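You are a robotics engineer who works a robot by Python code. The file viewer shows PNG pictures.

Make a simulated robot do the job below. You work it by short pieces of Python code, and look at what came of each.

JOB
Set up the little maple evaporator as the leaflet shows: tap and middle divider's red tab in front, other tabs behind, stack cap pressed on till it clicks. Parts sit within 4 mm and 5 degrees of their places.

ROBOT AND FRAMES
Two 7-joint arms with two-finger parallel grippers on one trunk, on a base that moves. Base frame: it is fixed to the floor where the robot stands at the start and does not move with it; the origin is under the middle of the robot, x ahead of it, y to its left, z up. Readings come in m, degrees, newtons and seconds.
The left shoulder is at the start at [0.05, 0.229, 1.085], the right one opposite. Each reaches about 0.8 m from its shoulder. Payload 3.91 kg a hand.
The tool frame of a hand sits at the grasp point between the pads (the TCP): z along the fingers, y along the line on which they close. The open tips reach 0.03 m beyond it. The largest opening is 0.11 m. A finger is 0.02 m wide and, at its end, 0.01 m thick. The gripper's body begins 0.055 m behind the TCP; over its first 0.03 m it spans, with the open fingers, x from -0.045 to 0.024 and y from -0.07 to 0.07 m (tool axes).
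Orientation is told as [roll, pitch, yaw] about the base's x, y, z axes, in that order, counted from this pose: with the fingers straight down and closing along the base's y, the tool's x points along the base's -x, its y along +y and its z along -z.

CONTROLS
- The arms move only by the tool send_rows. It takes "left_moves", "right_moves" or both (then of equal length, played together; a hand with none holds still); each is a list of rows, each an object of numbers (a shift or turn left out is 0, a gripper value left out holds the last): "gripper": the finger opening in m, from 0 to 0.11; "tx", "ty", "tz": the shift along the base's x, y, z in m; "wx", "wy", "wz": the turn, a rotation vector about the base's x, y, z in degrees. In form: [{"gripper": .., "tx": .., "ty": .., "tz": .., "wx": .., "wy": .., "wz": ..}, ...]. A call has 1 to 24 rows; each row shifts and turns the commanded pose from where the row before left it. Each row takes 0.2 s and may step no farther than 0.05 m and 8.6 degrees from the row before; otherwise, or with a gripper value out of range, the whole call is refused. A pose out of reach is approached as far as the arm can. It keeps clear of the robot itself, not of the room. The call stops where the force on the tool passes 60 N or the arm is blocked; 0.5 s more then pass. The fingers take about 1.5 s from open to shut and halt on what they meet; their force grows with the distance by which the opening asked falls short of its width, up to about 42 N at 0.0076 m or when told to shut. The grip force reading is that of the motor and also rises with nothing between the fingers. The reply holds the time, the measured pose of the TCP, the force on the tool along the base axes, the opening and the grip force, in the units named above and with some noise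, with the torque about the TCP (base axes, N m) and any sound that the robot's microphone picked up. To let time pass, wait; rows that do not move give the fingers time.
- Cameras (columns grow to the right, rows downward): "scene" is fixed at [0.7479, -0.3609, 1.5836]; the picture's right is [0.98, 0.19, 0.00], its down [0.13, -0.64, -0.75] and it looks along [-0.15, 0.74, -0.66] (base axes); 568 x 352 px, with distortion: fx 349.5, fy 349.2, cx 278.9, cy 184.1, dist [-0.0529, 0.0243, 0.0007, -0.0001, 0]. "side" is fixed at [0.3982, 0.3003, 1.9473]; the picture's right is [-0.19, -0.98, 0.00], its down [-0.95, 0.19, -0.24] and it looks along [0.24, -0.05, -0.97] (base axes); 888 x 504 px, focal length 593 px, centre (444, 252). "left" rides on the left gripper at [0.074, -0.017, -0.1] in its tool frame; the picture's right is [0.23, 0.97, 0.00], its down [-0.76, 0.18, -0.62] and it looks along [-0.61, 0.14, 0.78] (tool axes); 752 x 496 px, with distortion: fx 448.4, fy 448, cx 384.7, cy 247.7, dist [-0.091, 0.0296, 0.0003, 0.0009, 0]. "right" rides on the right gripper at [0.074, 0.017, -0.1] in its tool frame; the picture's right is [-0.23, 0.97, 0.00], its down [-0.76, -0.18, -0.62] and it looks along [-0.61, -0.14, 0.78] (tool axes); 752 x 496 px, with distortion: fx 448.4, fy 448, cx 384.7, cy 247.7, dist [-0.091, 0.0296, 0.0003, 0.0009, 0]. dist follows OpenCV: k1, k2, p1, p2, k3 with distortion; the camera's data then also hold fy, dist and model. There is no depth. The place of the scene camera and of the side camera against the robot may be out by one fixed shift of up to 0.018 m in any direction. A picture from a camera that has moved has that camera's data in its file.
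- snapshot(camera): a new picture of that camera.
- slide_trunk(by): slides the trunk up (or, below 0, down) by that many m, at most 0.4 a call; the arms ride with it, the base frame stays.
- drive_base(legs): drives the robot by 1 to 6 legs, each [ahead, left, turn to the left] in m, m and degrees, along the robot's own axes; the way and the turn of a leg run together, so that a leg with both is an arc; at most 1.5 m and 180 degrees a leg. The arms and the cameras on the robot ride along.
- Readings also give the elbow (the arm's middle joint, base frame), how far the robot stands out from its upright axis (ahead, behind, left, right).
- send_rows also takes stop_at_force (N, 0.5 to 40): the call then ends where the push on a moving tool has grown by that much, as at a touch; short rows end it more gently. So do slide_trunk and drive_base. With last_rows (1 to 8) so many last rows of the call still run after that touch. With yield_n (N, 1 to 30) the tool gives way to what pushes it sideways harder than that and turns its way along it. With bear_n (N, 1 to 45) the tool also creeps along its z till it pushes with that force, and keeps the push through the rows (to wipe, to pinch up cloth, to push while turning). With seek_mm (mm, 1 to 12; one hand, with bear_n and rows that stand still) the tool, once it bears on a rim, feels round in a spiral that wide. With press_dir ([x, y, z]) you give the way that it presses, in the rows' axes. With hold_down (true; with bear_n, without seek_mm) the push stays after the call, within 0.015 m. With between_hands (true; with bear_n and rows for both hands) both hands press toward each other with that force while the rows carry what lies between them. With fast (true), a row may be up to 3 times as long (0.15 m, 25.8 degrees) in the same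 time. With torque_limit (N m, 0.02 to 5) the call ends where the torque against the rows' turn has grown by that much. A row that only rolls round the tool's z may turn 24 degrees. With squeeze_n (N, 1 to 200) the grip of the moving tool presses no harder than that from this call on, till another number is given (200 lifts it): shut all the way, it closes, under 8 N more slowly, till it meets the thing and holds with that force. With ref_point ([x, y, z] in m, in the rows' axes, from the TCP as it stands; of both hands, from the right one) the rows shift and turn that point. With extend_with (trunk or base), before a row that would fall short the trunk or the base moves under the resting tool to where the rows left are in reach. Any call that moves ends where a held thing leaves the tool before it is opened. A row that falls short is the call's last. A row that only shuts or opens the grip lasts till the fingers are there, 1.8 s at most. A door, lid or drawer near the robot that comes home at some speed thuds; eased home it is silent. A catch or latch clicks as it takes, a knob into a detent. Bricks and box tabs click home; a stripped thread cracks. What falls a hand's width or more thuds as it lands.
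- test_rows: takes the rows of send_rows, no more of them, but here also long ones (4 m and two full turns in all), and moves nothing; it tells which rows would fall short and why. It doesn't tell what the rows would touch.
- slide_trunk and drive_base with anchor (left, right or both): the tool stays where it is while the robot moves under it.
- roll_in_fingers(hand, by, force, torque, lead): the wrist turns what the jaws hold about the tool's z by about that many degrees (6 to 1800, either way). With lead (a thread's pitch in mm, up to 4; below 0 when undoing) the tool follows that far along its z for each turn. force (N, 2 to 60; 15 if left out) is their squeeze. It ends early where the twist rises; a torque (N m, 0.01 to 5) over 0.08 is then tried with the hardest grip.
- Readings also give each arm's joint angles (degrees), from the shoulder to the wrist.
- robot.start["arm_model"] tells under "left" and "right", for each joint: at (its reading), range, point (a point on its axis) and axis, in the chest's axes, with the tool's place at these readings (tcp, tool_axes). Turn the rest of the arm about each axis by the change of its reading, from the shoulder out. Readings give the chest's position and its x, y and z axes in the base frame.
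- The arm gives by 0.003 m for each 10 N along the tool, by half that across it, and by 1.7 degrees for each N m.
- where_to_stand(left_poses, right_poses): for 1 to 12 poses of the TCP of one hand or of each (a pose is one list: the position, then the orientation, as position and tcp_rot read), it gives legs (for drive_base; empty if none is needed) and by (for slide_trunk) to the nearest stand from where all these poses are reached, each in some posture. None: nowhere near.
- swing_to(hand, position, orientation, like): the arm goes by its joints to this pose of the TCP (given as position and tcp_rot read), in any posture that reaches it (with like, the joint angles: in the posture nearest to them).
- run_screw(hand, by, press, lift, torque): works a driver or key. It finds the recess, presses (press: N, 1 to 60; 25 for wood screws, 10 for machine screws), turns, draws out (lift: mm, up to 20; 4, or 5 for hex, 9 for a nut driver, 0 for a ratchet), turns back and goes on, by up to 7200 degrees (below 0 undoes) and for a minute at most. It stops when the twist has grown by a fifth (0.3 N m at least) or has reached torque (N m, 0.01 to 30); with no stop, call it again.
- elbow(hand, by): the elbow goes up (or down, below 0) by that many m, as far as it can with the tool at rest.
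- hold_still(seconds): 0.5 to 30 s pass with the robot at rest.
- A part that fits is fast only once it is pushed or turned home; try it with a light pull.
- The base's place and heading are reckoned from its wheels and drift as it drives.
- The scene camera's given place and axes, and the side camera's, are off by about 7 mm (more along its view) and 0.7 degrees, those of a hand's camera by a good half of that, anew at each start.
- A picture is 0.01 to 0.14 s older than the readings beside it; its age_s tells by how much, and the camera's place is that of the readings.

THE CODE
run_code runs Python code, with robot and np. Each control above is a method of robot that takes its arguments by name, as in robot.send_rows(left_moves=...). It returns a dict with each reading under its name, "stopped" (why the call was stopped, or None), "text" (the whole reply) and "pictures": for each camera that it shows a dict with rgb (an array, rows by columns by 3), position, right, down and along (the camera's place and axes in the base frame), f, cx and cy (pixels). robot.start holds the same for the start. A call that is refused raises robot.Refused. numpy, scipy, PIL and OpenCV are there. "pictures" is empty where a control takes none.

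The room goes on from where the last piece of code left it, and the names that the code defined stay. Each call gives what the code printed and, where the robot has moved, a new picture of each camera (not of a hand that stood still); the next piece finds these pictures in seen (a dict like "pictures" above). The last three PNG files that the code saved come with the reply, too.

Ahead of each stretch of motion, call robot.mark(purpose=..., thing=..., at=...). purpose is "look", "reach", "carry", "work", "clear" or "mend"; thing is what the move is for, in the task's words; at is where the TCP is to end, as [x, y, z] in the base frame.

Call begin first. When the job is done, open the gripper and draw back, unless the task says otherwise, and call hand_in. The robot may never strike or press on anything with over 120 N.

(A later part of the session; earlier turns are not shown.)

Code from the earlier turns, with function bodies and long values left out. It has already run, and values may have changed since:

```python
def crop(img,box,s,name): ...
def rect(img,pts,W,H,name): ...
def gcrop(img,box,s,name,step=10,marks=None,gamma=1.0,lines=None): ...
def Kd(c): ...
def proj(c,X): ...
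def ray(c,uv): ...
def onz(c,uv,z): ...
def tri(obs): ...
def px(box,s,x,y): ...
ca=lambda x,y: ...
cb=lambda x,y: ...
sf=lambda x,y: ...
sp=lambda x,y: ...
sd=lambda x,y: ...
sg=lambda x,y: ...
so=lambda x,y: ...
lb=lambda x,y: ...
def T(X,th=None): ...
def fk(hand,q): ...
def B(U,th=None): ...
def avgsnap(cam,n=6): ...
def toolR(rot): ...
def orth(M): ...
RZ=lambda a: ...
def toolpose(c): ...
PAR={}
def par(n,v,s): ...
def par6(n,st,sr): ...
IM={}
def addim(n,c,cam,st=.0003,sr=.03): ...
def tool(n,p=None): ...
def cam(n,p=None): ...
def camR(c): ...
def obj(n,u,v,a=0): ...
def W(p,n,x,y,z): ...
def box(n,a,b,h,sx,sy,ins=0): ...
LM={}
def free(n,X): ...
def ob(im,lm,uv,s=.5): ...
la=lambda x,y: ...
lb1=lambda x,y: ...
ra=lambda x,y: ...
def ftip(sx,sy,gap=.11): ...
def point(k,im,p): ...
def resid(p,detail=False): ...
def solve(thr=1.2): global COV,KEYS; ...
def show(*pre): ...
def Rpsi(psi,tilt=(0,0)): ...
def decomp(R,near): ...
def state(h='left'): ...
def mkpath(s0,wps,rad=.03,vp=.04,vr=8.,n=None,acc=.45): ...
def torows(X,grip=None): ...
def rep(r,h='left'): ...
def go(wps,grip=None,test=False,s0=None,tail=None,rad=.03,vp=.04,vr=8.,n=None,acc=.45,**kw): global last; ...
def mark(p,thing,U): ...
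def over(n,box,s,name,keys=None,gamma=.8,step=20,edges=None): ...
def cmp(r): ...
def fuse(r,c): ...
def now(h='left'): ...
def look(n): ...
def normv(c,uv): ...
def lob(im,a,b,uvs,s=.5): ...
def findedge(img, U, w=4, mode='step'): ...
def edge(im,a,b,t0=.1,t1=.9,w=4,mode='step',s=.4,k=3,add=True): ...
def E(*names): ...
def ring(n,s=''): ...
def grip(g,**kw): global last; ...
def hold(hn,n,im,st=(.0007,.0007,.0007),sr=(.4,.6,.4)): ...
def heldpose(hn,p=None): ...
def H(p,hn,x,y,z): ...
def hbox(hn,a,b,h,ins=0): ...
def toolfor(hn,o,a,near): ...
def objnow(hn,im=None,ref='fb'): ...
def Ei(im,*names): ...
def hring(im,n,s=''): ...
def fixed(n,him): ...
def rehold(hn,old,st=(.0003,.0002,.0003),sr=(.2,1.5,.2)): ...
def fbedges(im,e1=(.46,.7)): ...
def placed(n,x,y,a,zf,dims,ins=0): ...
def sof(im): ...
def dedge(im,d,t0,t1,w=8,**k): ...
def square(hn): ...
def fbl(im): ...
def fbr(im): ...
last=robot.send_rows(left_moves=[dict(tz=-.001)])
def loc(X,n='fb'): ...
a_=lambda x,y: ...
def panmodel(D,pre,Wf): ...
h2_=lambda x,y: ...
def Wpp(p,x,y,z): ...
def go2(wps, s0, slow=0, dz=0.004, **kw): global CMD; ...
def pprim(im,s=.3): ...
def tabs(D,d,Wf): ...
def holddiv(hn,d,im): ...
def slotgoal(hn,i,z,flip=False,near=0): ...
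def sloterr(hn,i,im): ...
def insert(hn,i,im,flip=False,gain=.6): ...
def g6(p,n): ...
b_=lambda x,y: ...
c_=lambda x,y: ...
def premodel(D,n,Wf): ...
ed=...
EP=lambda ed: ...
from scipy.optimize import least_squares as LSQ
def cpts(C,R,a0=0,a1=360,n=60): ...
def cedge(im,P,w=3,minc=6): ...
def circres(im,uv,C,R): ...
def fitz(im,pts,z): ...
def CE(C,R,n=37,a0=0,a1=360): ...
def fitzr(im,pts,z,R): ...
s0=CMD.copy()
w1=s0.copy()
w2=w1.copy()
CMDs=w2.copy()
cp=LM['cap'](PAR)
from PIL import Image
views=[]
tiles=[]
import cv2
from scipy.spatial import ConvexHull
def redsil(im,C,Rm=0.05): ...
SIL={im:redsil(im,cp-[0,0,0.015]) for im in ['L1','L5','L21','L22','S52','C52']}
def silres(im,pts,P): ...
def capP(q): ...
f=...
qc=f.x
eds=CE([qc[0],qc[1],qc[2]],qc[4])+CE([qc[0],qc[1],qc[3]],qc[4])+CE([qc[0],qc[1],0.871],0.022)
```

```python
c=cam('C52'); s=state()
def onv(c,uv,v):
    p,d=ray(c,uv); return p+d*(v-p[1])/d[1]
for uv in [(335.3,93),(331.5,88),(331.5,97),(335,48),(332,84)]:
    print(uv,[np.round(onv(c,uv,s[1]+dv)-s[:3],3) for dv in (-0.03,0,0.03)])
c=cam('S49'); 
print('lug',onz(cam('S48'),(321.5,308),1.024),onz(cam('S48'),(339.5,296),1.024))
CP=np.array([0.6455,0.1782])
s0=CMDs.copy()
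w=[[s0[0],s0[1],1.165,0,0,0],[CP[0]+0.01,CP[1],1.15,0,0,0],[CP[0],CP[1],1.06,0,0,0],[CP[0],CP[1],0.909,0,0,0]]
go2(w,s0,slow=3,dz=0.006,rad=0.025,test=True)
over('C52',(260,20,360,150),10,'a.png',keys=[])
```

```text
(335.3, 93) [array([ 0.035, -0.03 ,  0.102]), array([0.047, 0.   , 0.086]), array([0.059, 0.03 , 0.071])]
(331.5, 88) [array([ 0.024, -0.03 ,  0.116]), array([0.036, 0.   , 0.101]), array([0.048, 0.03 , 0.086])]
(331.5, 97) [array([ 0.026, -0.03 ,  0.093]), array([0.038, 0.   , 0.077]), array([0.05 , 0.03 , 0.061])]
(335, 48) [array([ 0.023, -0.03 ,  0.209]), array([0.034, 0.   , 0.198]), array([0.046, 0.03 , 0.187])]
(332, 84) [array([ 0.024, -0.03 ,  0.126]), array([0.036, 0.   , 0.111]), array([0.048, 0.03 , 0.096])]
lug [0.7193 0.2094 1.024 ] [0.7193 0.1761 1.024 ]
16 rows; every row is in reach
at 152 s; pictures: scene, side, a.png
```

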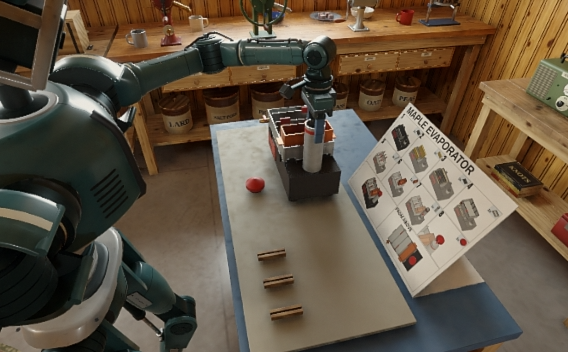

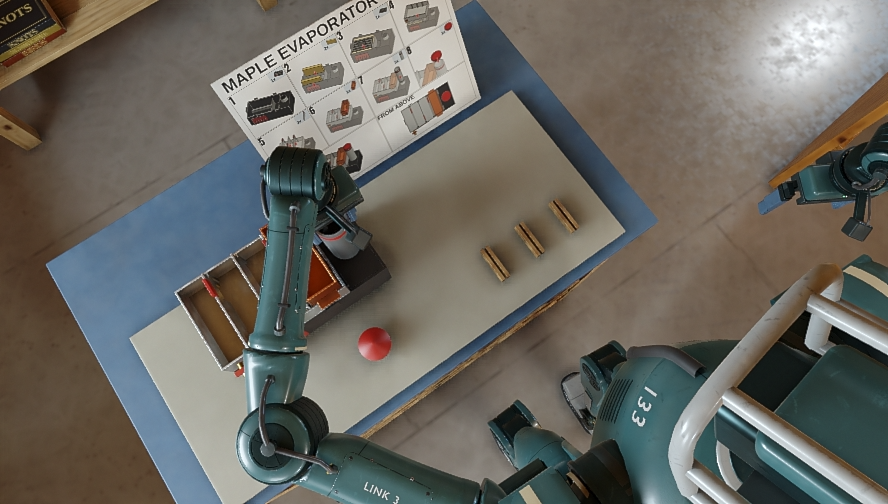

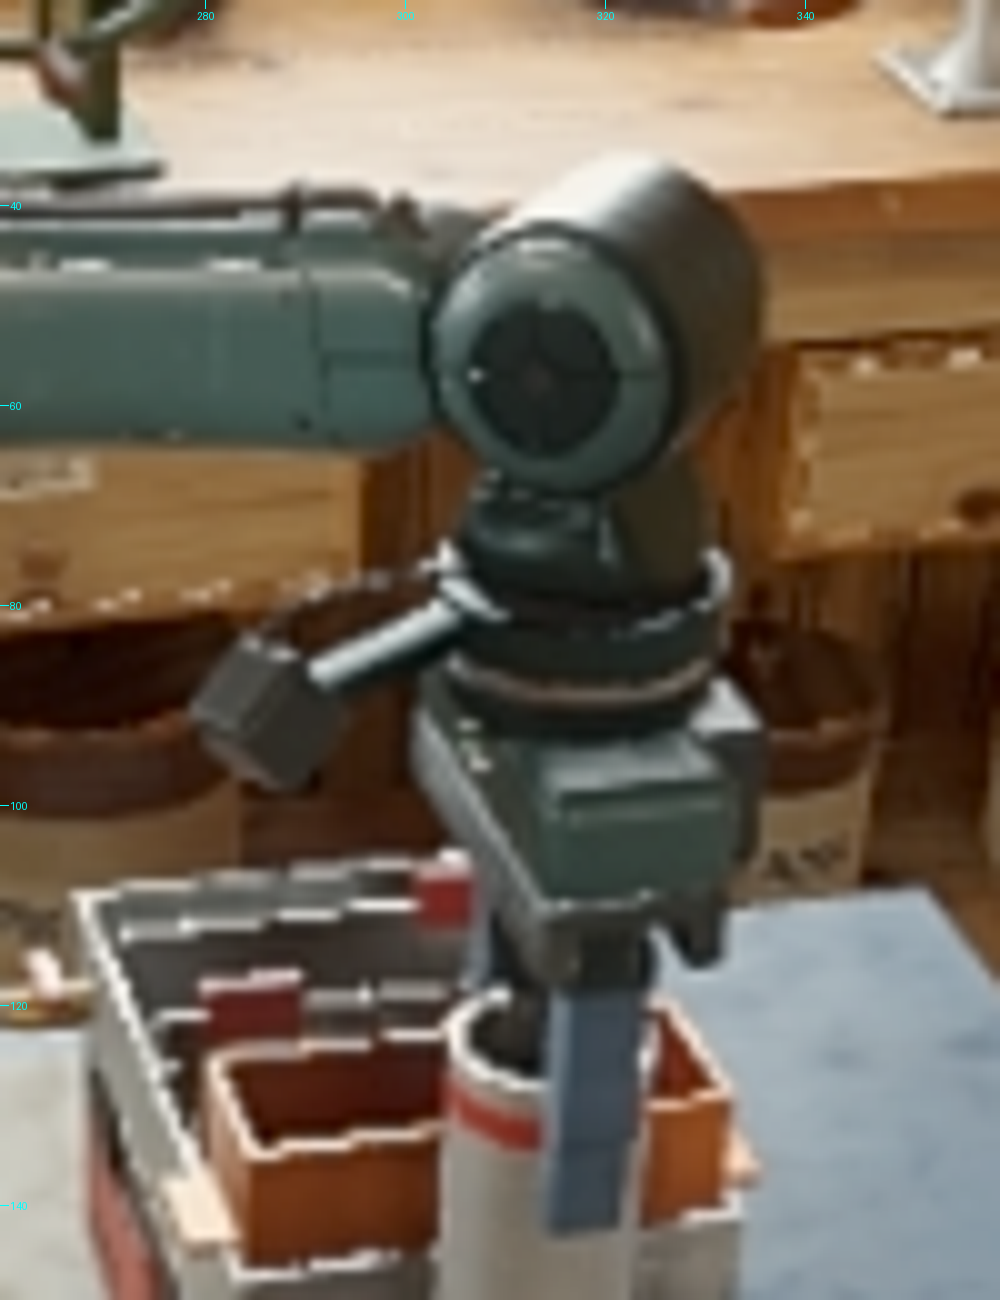

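```python
mark('clear','stack',[s0[0],s0[1],1.16])
grip(0.078)
look('L53')
mark('reach','stack cap',[CP[0],CP[1],0.909])
w=[[s0[0],s0[1],1.168,0,0,0],[CP[0]+0.004,CP[1],1.152,0,0,0],[CP[0],CP[1],1.06,0,0,0],[CP[0],CP[1],0.909,0,0,0]]
r=go2(w,s0,slow=4,dz=0.005,rad=0.025)
look('L54'); fixed('54','L54')
print(state(),CMD)
eds=CE([*CP,0.883],0.0285)+CE([*CP,0.895],0.0285)
over('L54',(0,0,752,496),2,'a.png',keys=[],edges=eds+EP([('fb_FR','fb_FL'),('fb_FRb','fb_FLb'),('fb_FR','fb_FRb')]))
```

```text
t 152.7 pose [ 803.4  123.5 1105.2] [ 0.   -0.1  -0.24] F [ 0.  -0.7 -0.4] M [-0.03 -0.01 -0.03] gap 0.0775 0.0 q [89.9, 39.6, -80.2, 77.8, 87.8, -99.3, 40.6] elb [0.5651 0.3007 1.2466] stop None
   | left_mean force: [0.27, 0.25, 0.04]
   | right_mean force: [-0.07, 0.12, -0.25]
   | left joints allow a turn about the tool's z of: [210.0, -130.0]
   | stops so far: 1
t 156.5 pose [646.1 178.2 908.4] [-0.05 -0.13 -0.24] F [0.3 0.4 0.5] M [-0.    0.02  0.02] gap 0.0775 0.0 q [69.3, 64.7, -93.2, 112.4, 72.8, -73.2, 53.1] elb [0.4543 0.3919 1.187 ] stop None
   | left joints allow a turn about the tool's z of: [220.0, -120.0]
   | stops so far: 1
cmd [645.5 178.2 909. ] [0. 0. 0.]
[ 0.6461  0.1782  0.9084 -0.0456 -0.1303 -0.2433] [0.6455 0.1782 0.909  0.     0.     0.    ]
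at 157 s; pictures: scene, left, side, a.png
```

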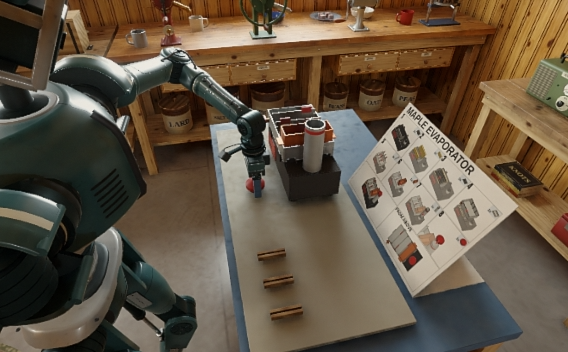

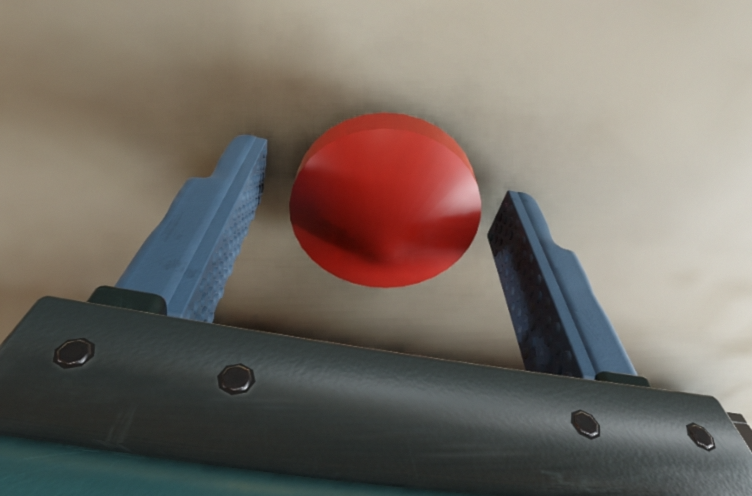

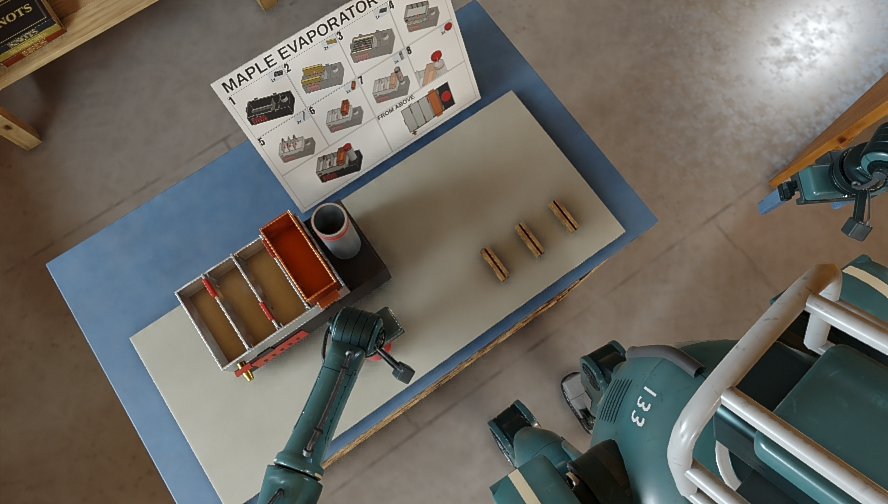

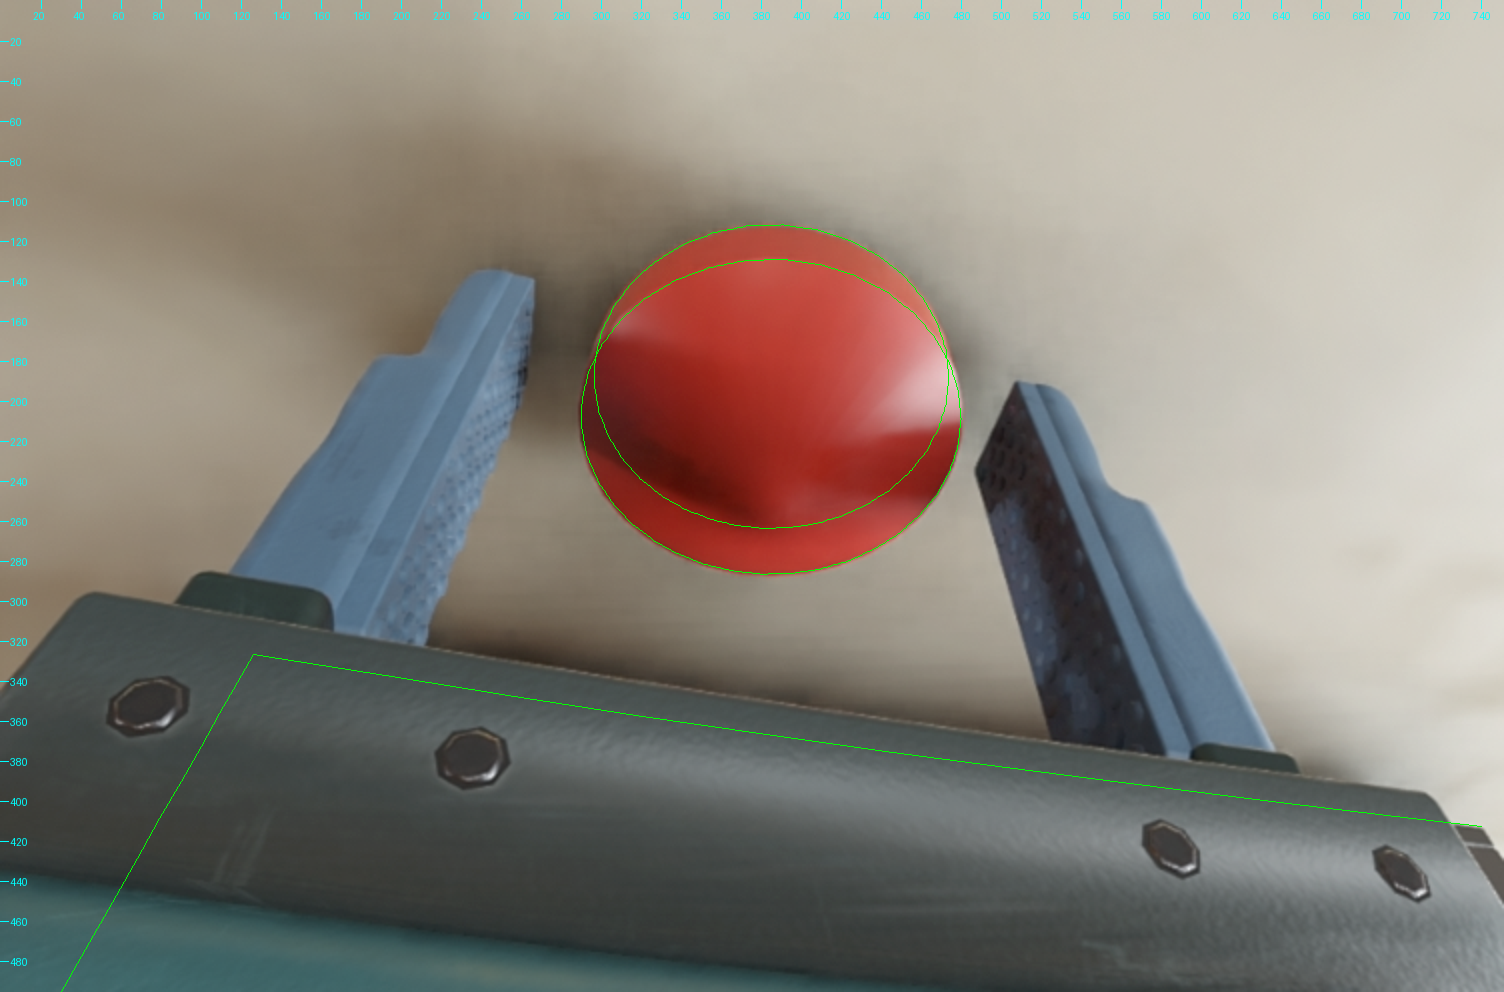

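```python
edge('L53','fb_BR','fb_FR',0.35,0.8,w=3)
solve()
print([round(PAR['imL53_%s%d'%(a,i)]*1000,2) for a in 'tr' for i in range(3)])
for im in ['L52','L53','S54','C54']:
    e=cedge(im,cpts([0.803,0.123,1.111],0.023),w=5 if im[0]=='L' else 1.8); print(im,len(e),fitz(im,e,1.111))
over('S54',(165,190,400,390),6,'a.png',keys=[])
over('C54',(255,90,355,205),10,'b.png',keys=[])
```

```text
L53 fb_BR fb_FR off -0.4 slope 0.0 inl 24/24
rms 0.607951800742729
   S0 d1_B [-0.5 -1.3]
   L1 pre_BR [-1.7  0.9]
   L1 cap [ 1.6 -0.9]
   L33 d2_tn [-1.4  0.4]
   L51 ppo_FR [-1.5  0.4]
[np.float64(-0.0), np.float64(0.17), np.float64(-0.01), np.float64(0.07), np.float64(0.0), np.float64(0.02)]
L52 60 [0.8031 0.1236 0.023 ]
L53 60 [0.8034 0.1235 0.0231]
S54 60 [0.8032 0.1234 0.0229]
C54 60 [0.8038 0.1251 0.0217]
at 157 s; pictures: a.png, b.png
```

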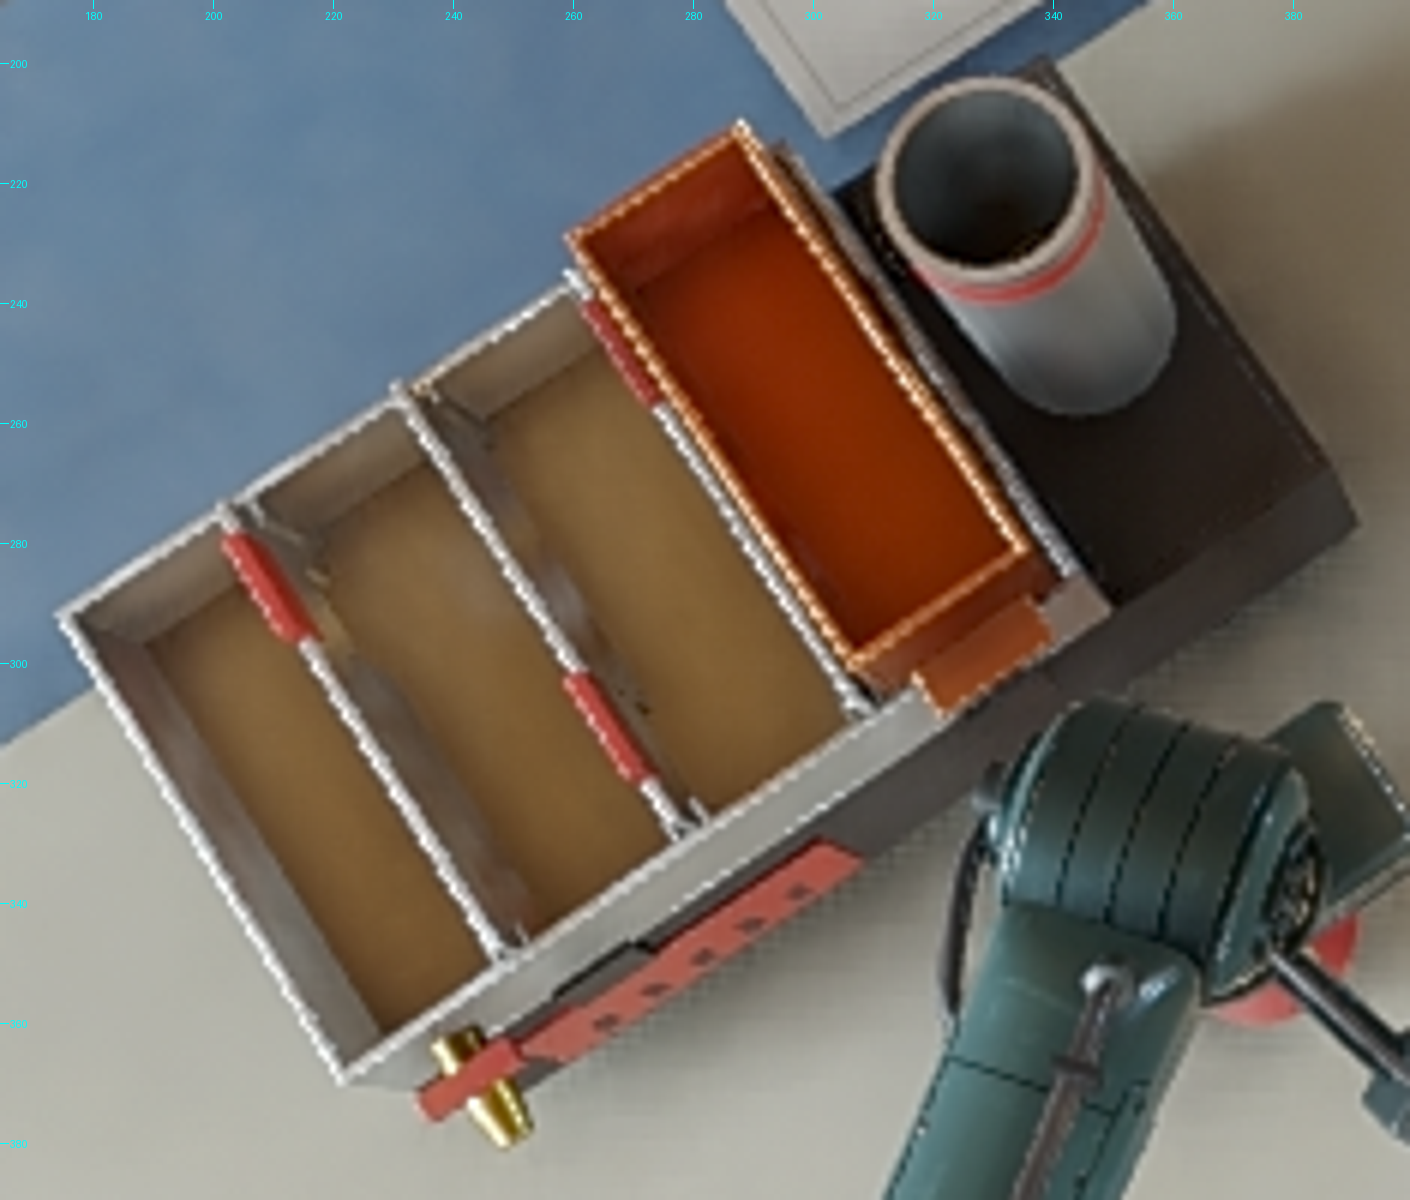

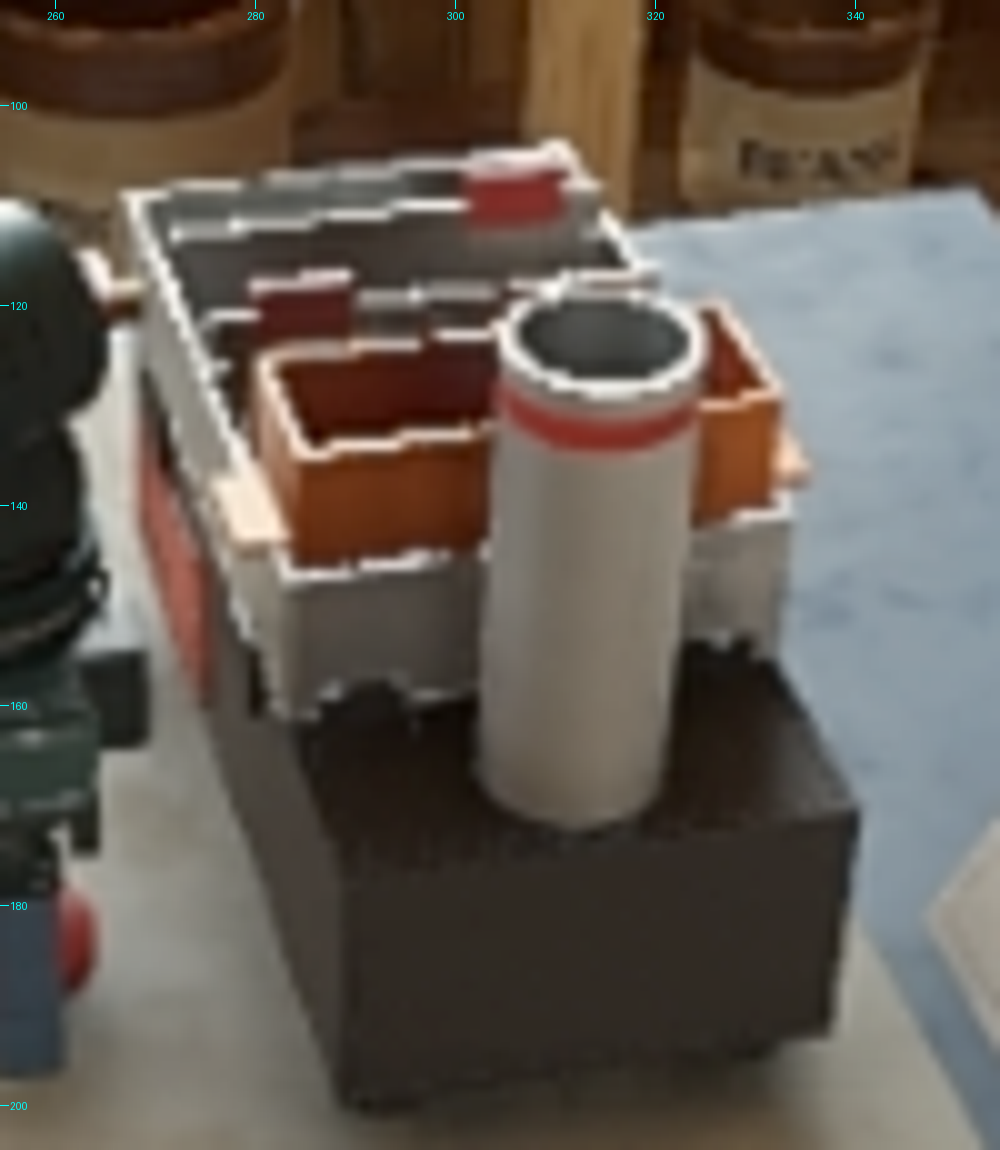

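```python
grip(0.0)
look('L55')
SM=np.array([0.8033,0.1235])
mark('carry','stack cap',[SM[0],SM[1],1.14])
w=[[CP[0],CP[1],1.07,0,0,0],[0.70,0.158,1.178,0,0,0],[SM[0],SM[1],1.178,0,0,0],[SM[0],SM[1],1.157,0,0,0]]
r=go2(w,CMD.copy(),slow=3,dz=0.003,rad=0.035)
look('L56'); fixed('56','L56')
s=state(); print(s,CMD)
eds=CE([s[0]-0.0006,s[1],s[2]-0.0254],0.0285)+CE([s[0]-0.0006,s[1],s[2]-0.0134],0.0285)+CE([*SM,1.111],0.0263)+CE([*SM,0.971],0.0263)
over('L56',(0,0,752,496),2,'a.png',keys=[],edges=eds+EP(ed))
over('C56',(290,85,340,140),20,'b.png',keys=[])
```

```text
t 157.6 pose [645.9 178.6 908.4] [-0.02 -0.12 -0.25] F [ 0.3  0.5 -0.7] M [-0.01  0.    0.02] gap 0.0563 41.6 q [69.3, 64.8, -93.2, 112.4, 72.8, -73.2, 53.1] elb [0.4571 0.3947 1.1927] stop None
   | left_mean force: [0.09, -0.05, -0.06]
   | right_mean force: [-0.01, 0.58, 0.11]
   | left joints allow a turn about the tool's z of: [220.0, -120.0]
   | stops so far: 1
t 161.1 pose [ 802.2  122.7 1157.5] [ 0.01 -0.11 -0.29] F [ 0.   0.3 -0.7] M [-0.02 -0.01 -0.02] gap 0.0563 42.3 q [98.6, 38.6, -84.5, 75.4, 93.8, -101.9, 40.2] elb [0.5656 0.295  1.2835] stop None
   | left joints allow a turn about the tool's z of: [210.0, -130.0]
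   | stops so far: 1
cmd [ 803.3  123.5 1157. ] [0. 0. 0.]
[ 0.8022  0.1227  1.1575  0.0136 -0.1079 -0.2863] [0.8033 0.1235 1.157  0.     0.     0.    ]
at 161 s; pictures: scene, left, side, a.png, b.png
```

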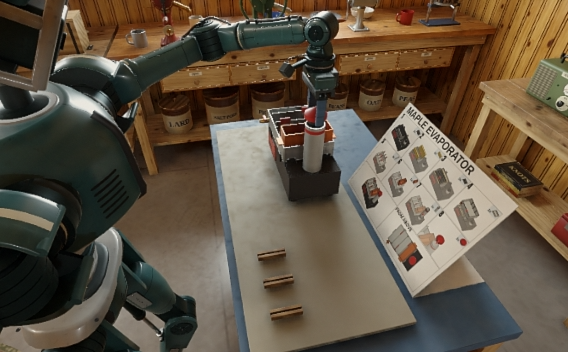

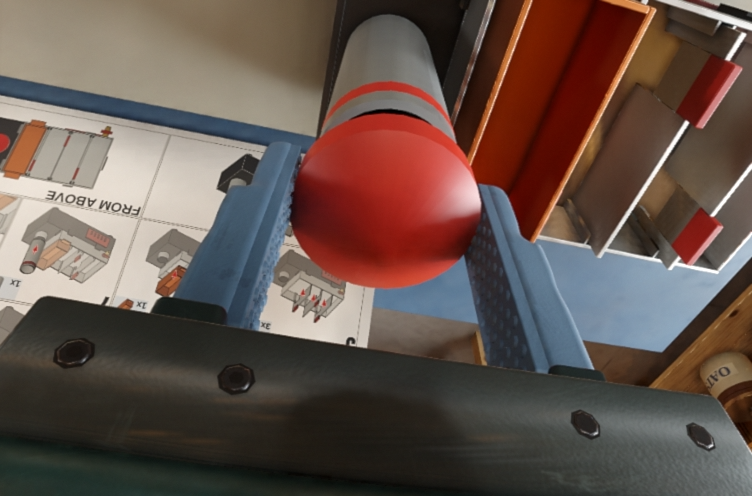

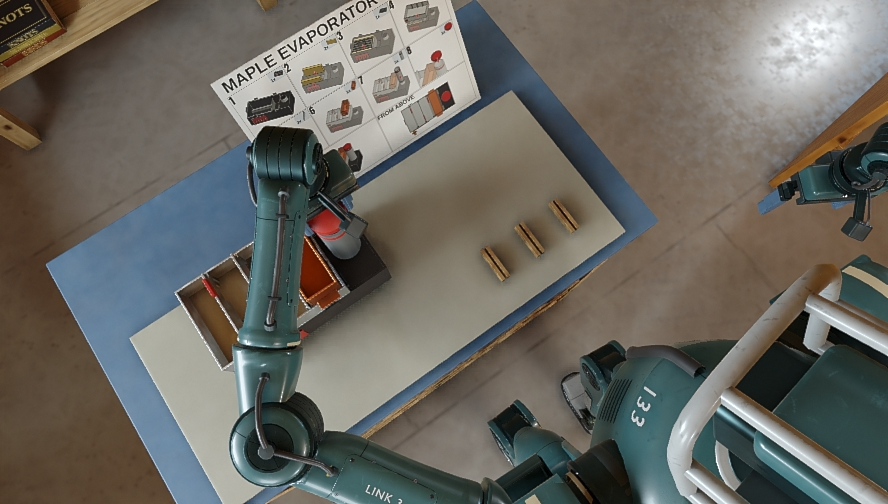

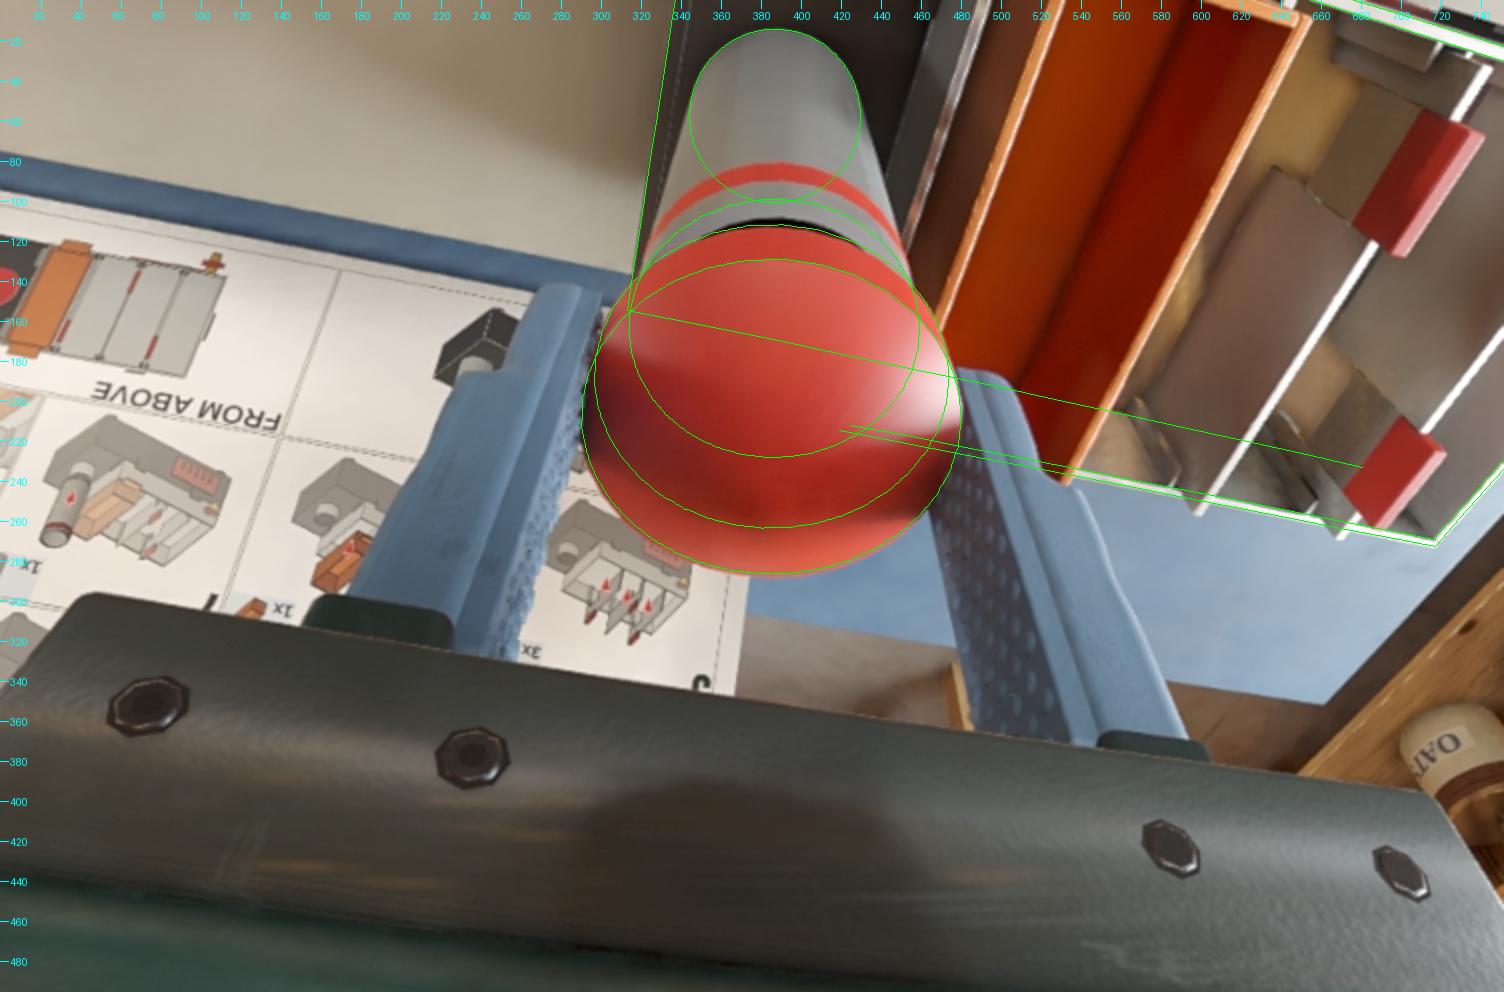

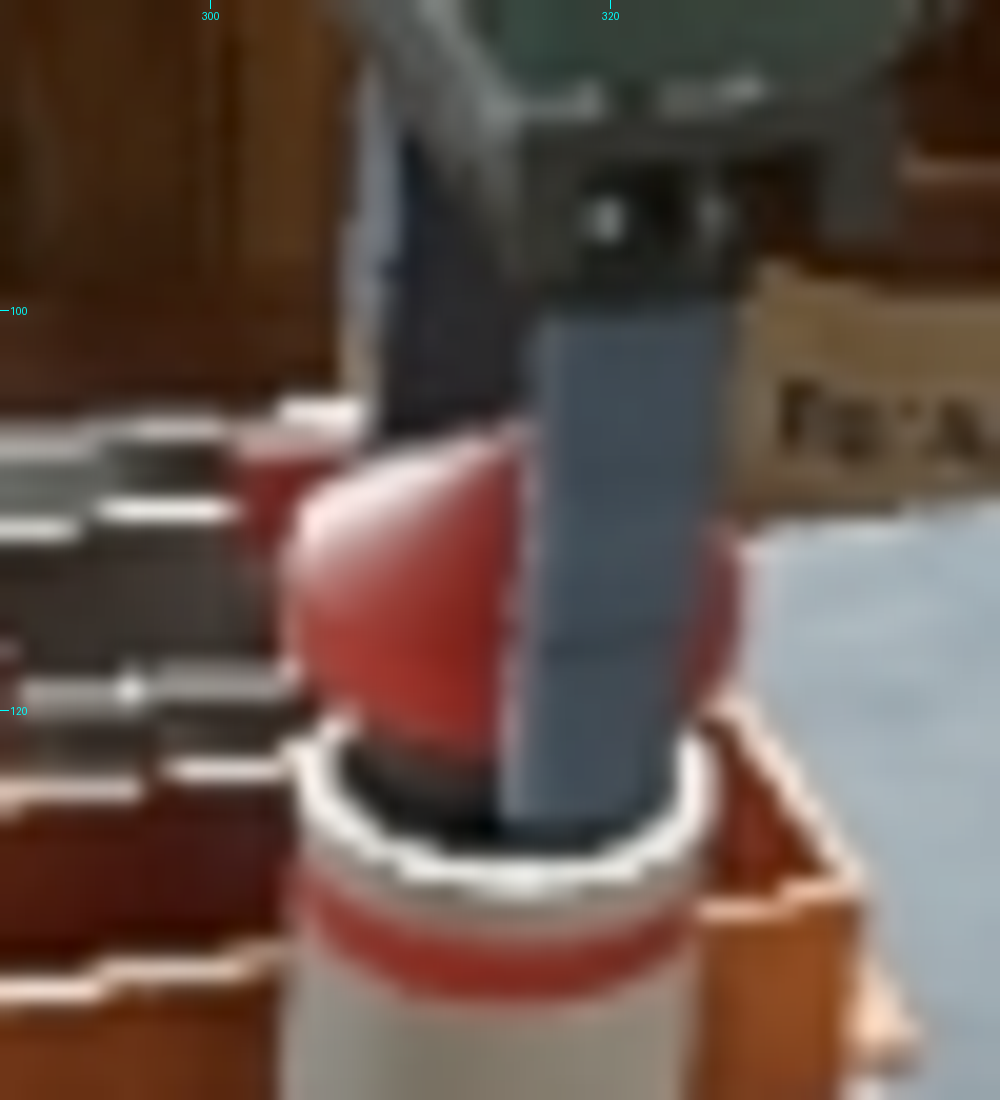

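```python
s0=CMD.copy()
w1=s0.copy(); w1[0]+=0.0005; w1[2]=1.151
w2=w1.copy(); w2[2]=1.135
r=go([w1,w2],s0=s0,rad=0.001,vp=0.003,stop_at_force=4)
look('L57'); fixed('57','L57')
s=state(); print(s)
print(last['text'])
eds=CE([s[0]-0.0006,s[1],s[2]-0.0254],0.0285)+CE([s[0]-0.0006,s[1],s[2]-0.0134],0.0285)+CE([*SM,1.111],0.0263)+CE([*SM,0.971],0.0263)
over('L57',(250,0,520,300),4,'a.png',keys=[],edges=eds+EP(ed))
over('C57',(290,85,340,140),20,'b.png',keys=[])
```

```text
t 163.2 pose [ 804.1  124.6 1137.6] [ 0.06 -0.13 -0.36] F [-0.8 -0.6  3.5] M [0.03 0.02 0.  ] gap 0.0563 41.5 q [96.4, 39.3, -84.8, 76.3, 92.6, -99.9, 40.2] elb [0.5663 0.2982 1.271 ] stop None
   | left joints allow a turn about the tool's z of: [210.0, -130.0]
   | stops so far: 1
[ 0.8041  0.1246  1.1376  0.0584 -0.1281 -0.3565]
clock: 163.2
left_position: [0.6842, 0.4393, 1.1373]
left_tcp_rot: [-0.1, -0.4, 23.9]
left_wrist_force: [-0.5, -0.9, 3.5]
left_moment: [0.02, 0.03, 0.0]
left_finger_gap: 0.0563
left_finger_force: 41.5
left_joint angles: [96.4, 39.3, -84.8, 76.3, 92.6, -99.9, 40.2]
left_elbow: [0.3969, 0.5021, 1.271]
right_position: [0.5948, -0.3086, 1.0394]
right_tcp_rot: [-0.1, 0.0, -6.4]
right_wrist_force: [0.1, 0.3, 0.1]
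right_moment: [0.01, 0.03, 0.01]
right_finger_gap: 0.1099
right_finger_force: 0.0
right_joint angles: [90.1, 121.0, -93.3, 141.6, -92.6, 88.2, -131.9]
right_elbow: [0.3588, -0.4937, 1.2423]
left joints allow a turn about the tool's z of: [210.0, -130.0]
trunk travel left (down, up): [-0.464, 0.039]
robot x, y, heading: [0.2649, 0.013, 21.2]
stands out: [0.595, 0.295, 0.474, 0.563]
chest position: [0.2622, 0.0122, 1.2433]
chest axes: [[0.9322, 0.3619, 0.0004], [-0.3619, 0.9322, 0.0001], [-0.0004, -0.0003, 1.0]]
stops so far: 1
at 163 s; pictures: scene, left, side, a.png, b.png
```

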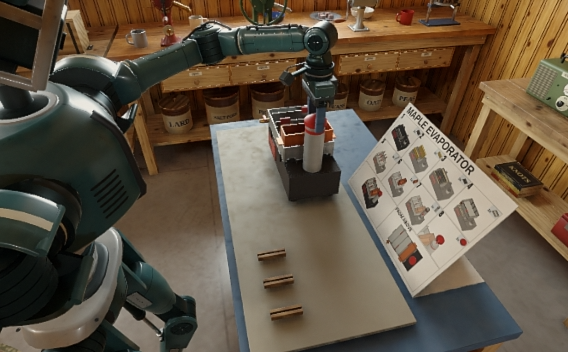

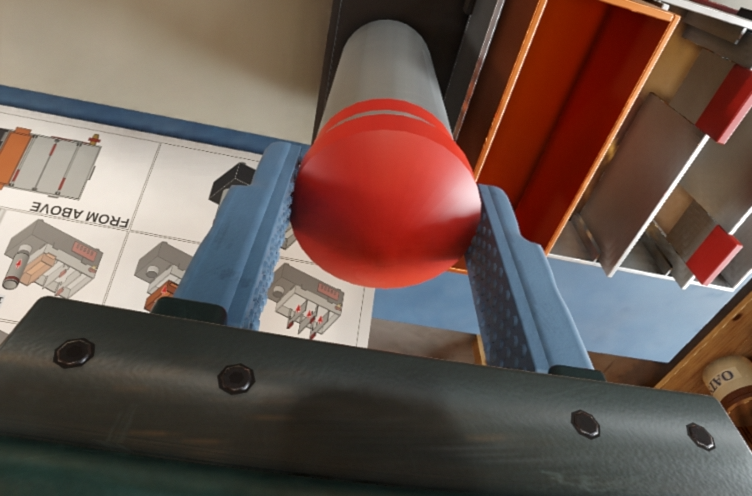

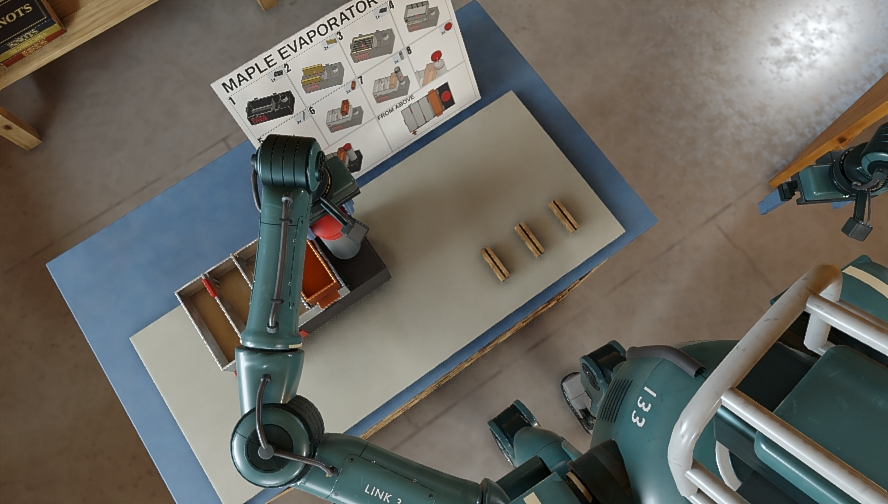

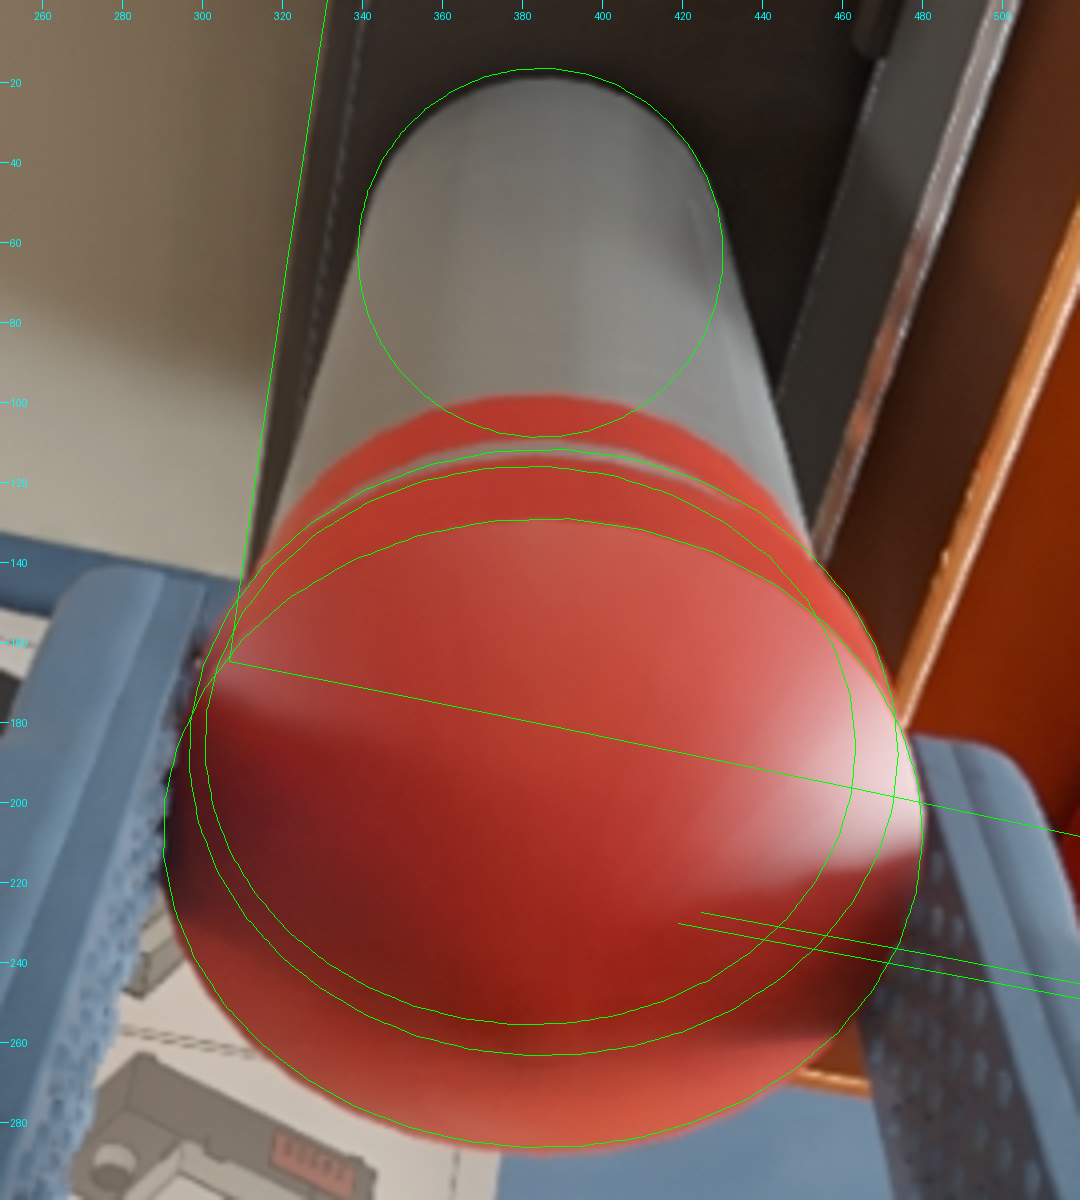

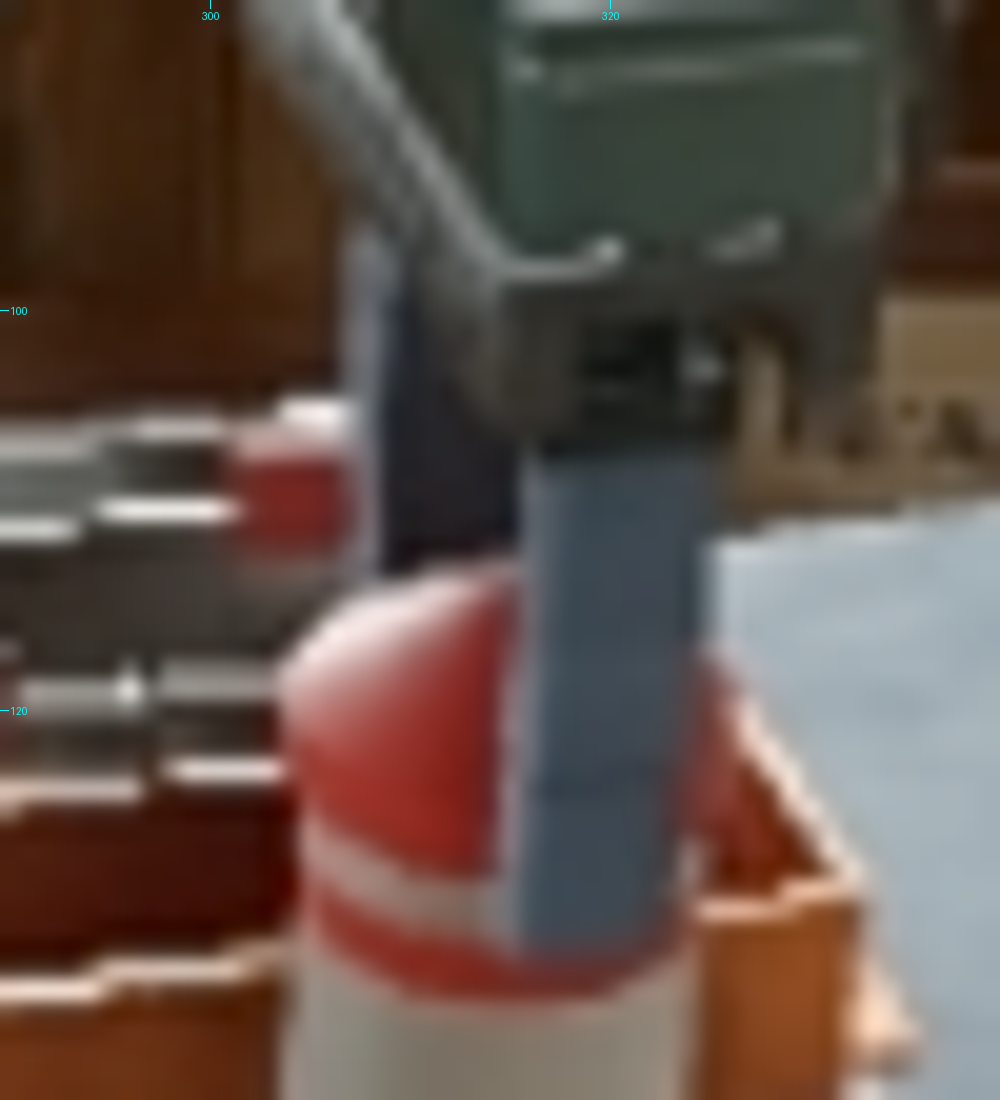

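```python
mark('work','stack cap',[SM[0],SM[1],1.135])
r=robot.send_rows(left_moves=[{'tz':0.0}]*5,bear_n=25)
last=r
print(r['text'])
```

```text
clock: 164.4
left_position: [0.6837, 0.4378, 1.136]
left_tcp_rot: [-0.2, -0.7, 23.8]
left_wrist_force: [0.7, 2.1, 24.8]
left_mean force: [0.23, 0.41, 17.58]
left_moment: [0.02, 0.19, -0.02]
left_finger_gap: 0.0563
left_finger_force: 41.8
left_joint angles: [96.0, 39.4, -84.5, 76.5, 92.1, -99.5, 40.2]
left_elbow: [0.3963, 0.5028, 1.2684]
right_position: [0.5937, -0.3087, 1.0398]
right_tcp_rot: [0.0, -0.1, -6.4]
right_wrist_force: [-0.7, -0.2, 0.3]
right_mean force: [-0.06, 0.09, 0.25]
right_moment: [0.03, -0.03, -0.01]
right_finger_gap: 0.1099
right_finger_force: 0.0
right_joint angles: [90.0, 121.0, -93.4, 141.6, -92.7, 88.1, -131.9]
right_elbow: [0.3588, -0.4937, 1.2423]
left joints allow a turn about the tool's z of: [210.0, -130.0]
trunk travel left (down, up): [-0.464, 0.039]
robot x, y, heading: [0.2649, 0.013, 21.2]
stands out: [0.593, 0.295, 0.474, 0.564]
chest position: [0.2618, 0.0105, 1.2431]
chest axes: [[0.9322, 0.3619, 0.0021], [-0.3619, 0.9322, 0.0009], [-0.0016, -0.0016, 1.0]]
heard: snap
stops so far: 1
at 164 s; pictures: scene, side
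```

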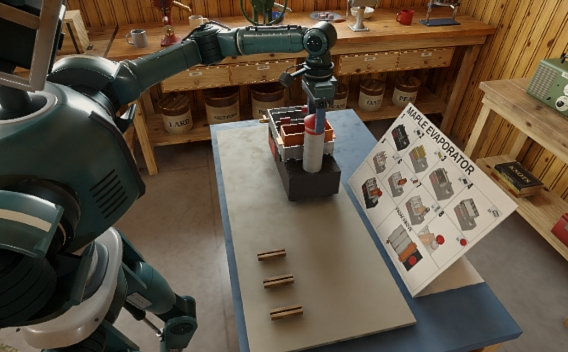

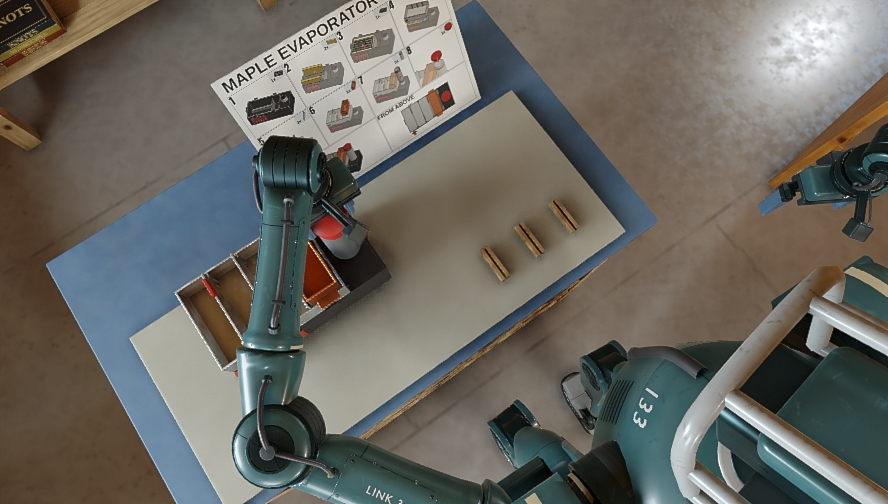

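```python
r=robot.snapshot(camera='left')
print(r['text'][:400])
look('L58')
print(state())
over('L58',(250,0,520,300),4,'a.png',keys=[])
```

```text
taken
[ 0.803   0.1234  1.1363 -0.0539 -0.1943 -0.7659]
at 164 s; pictures: a.png
```

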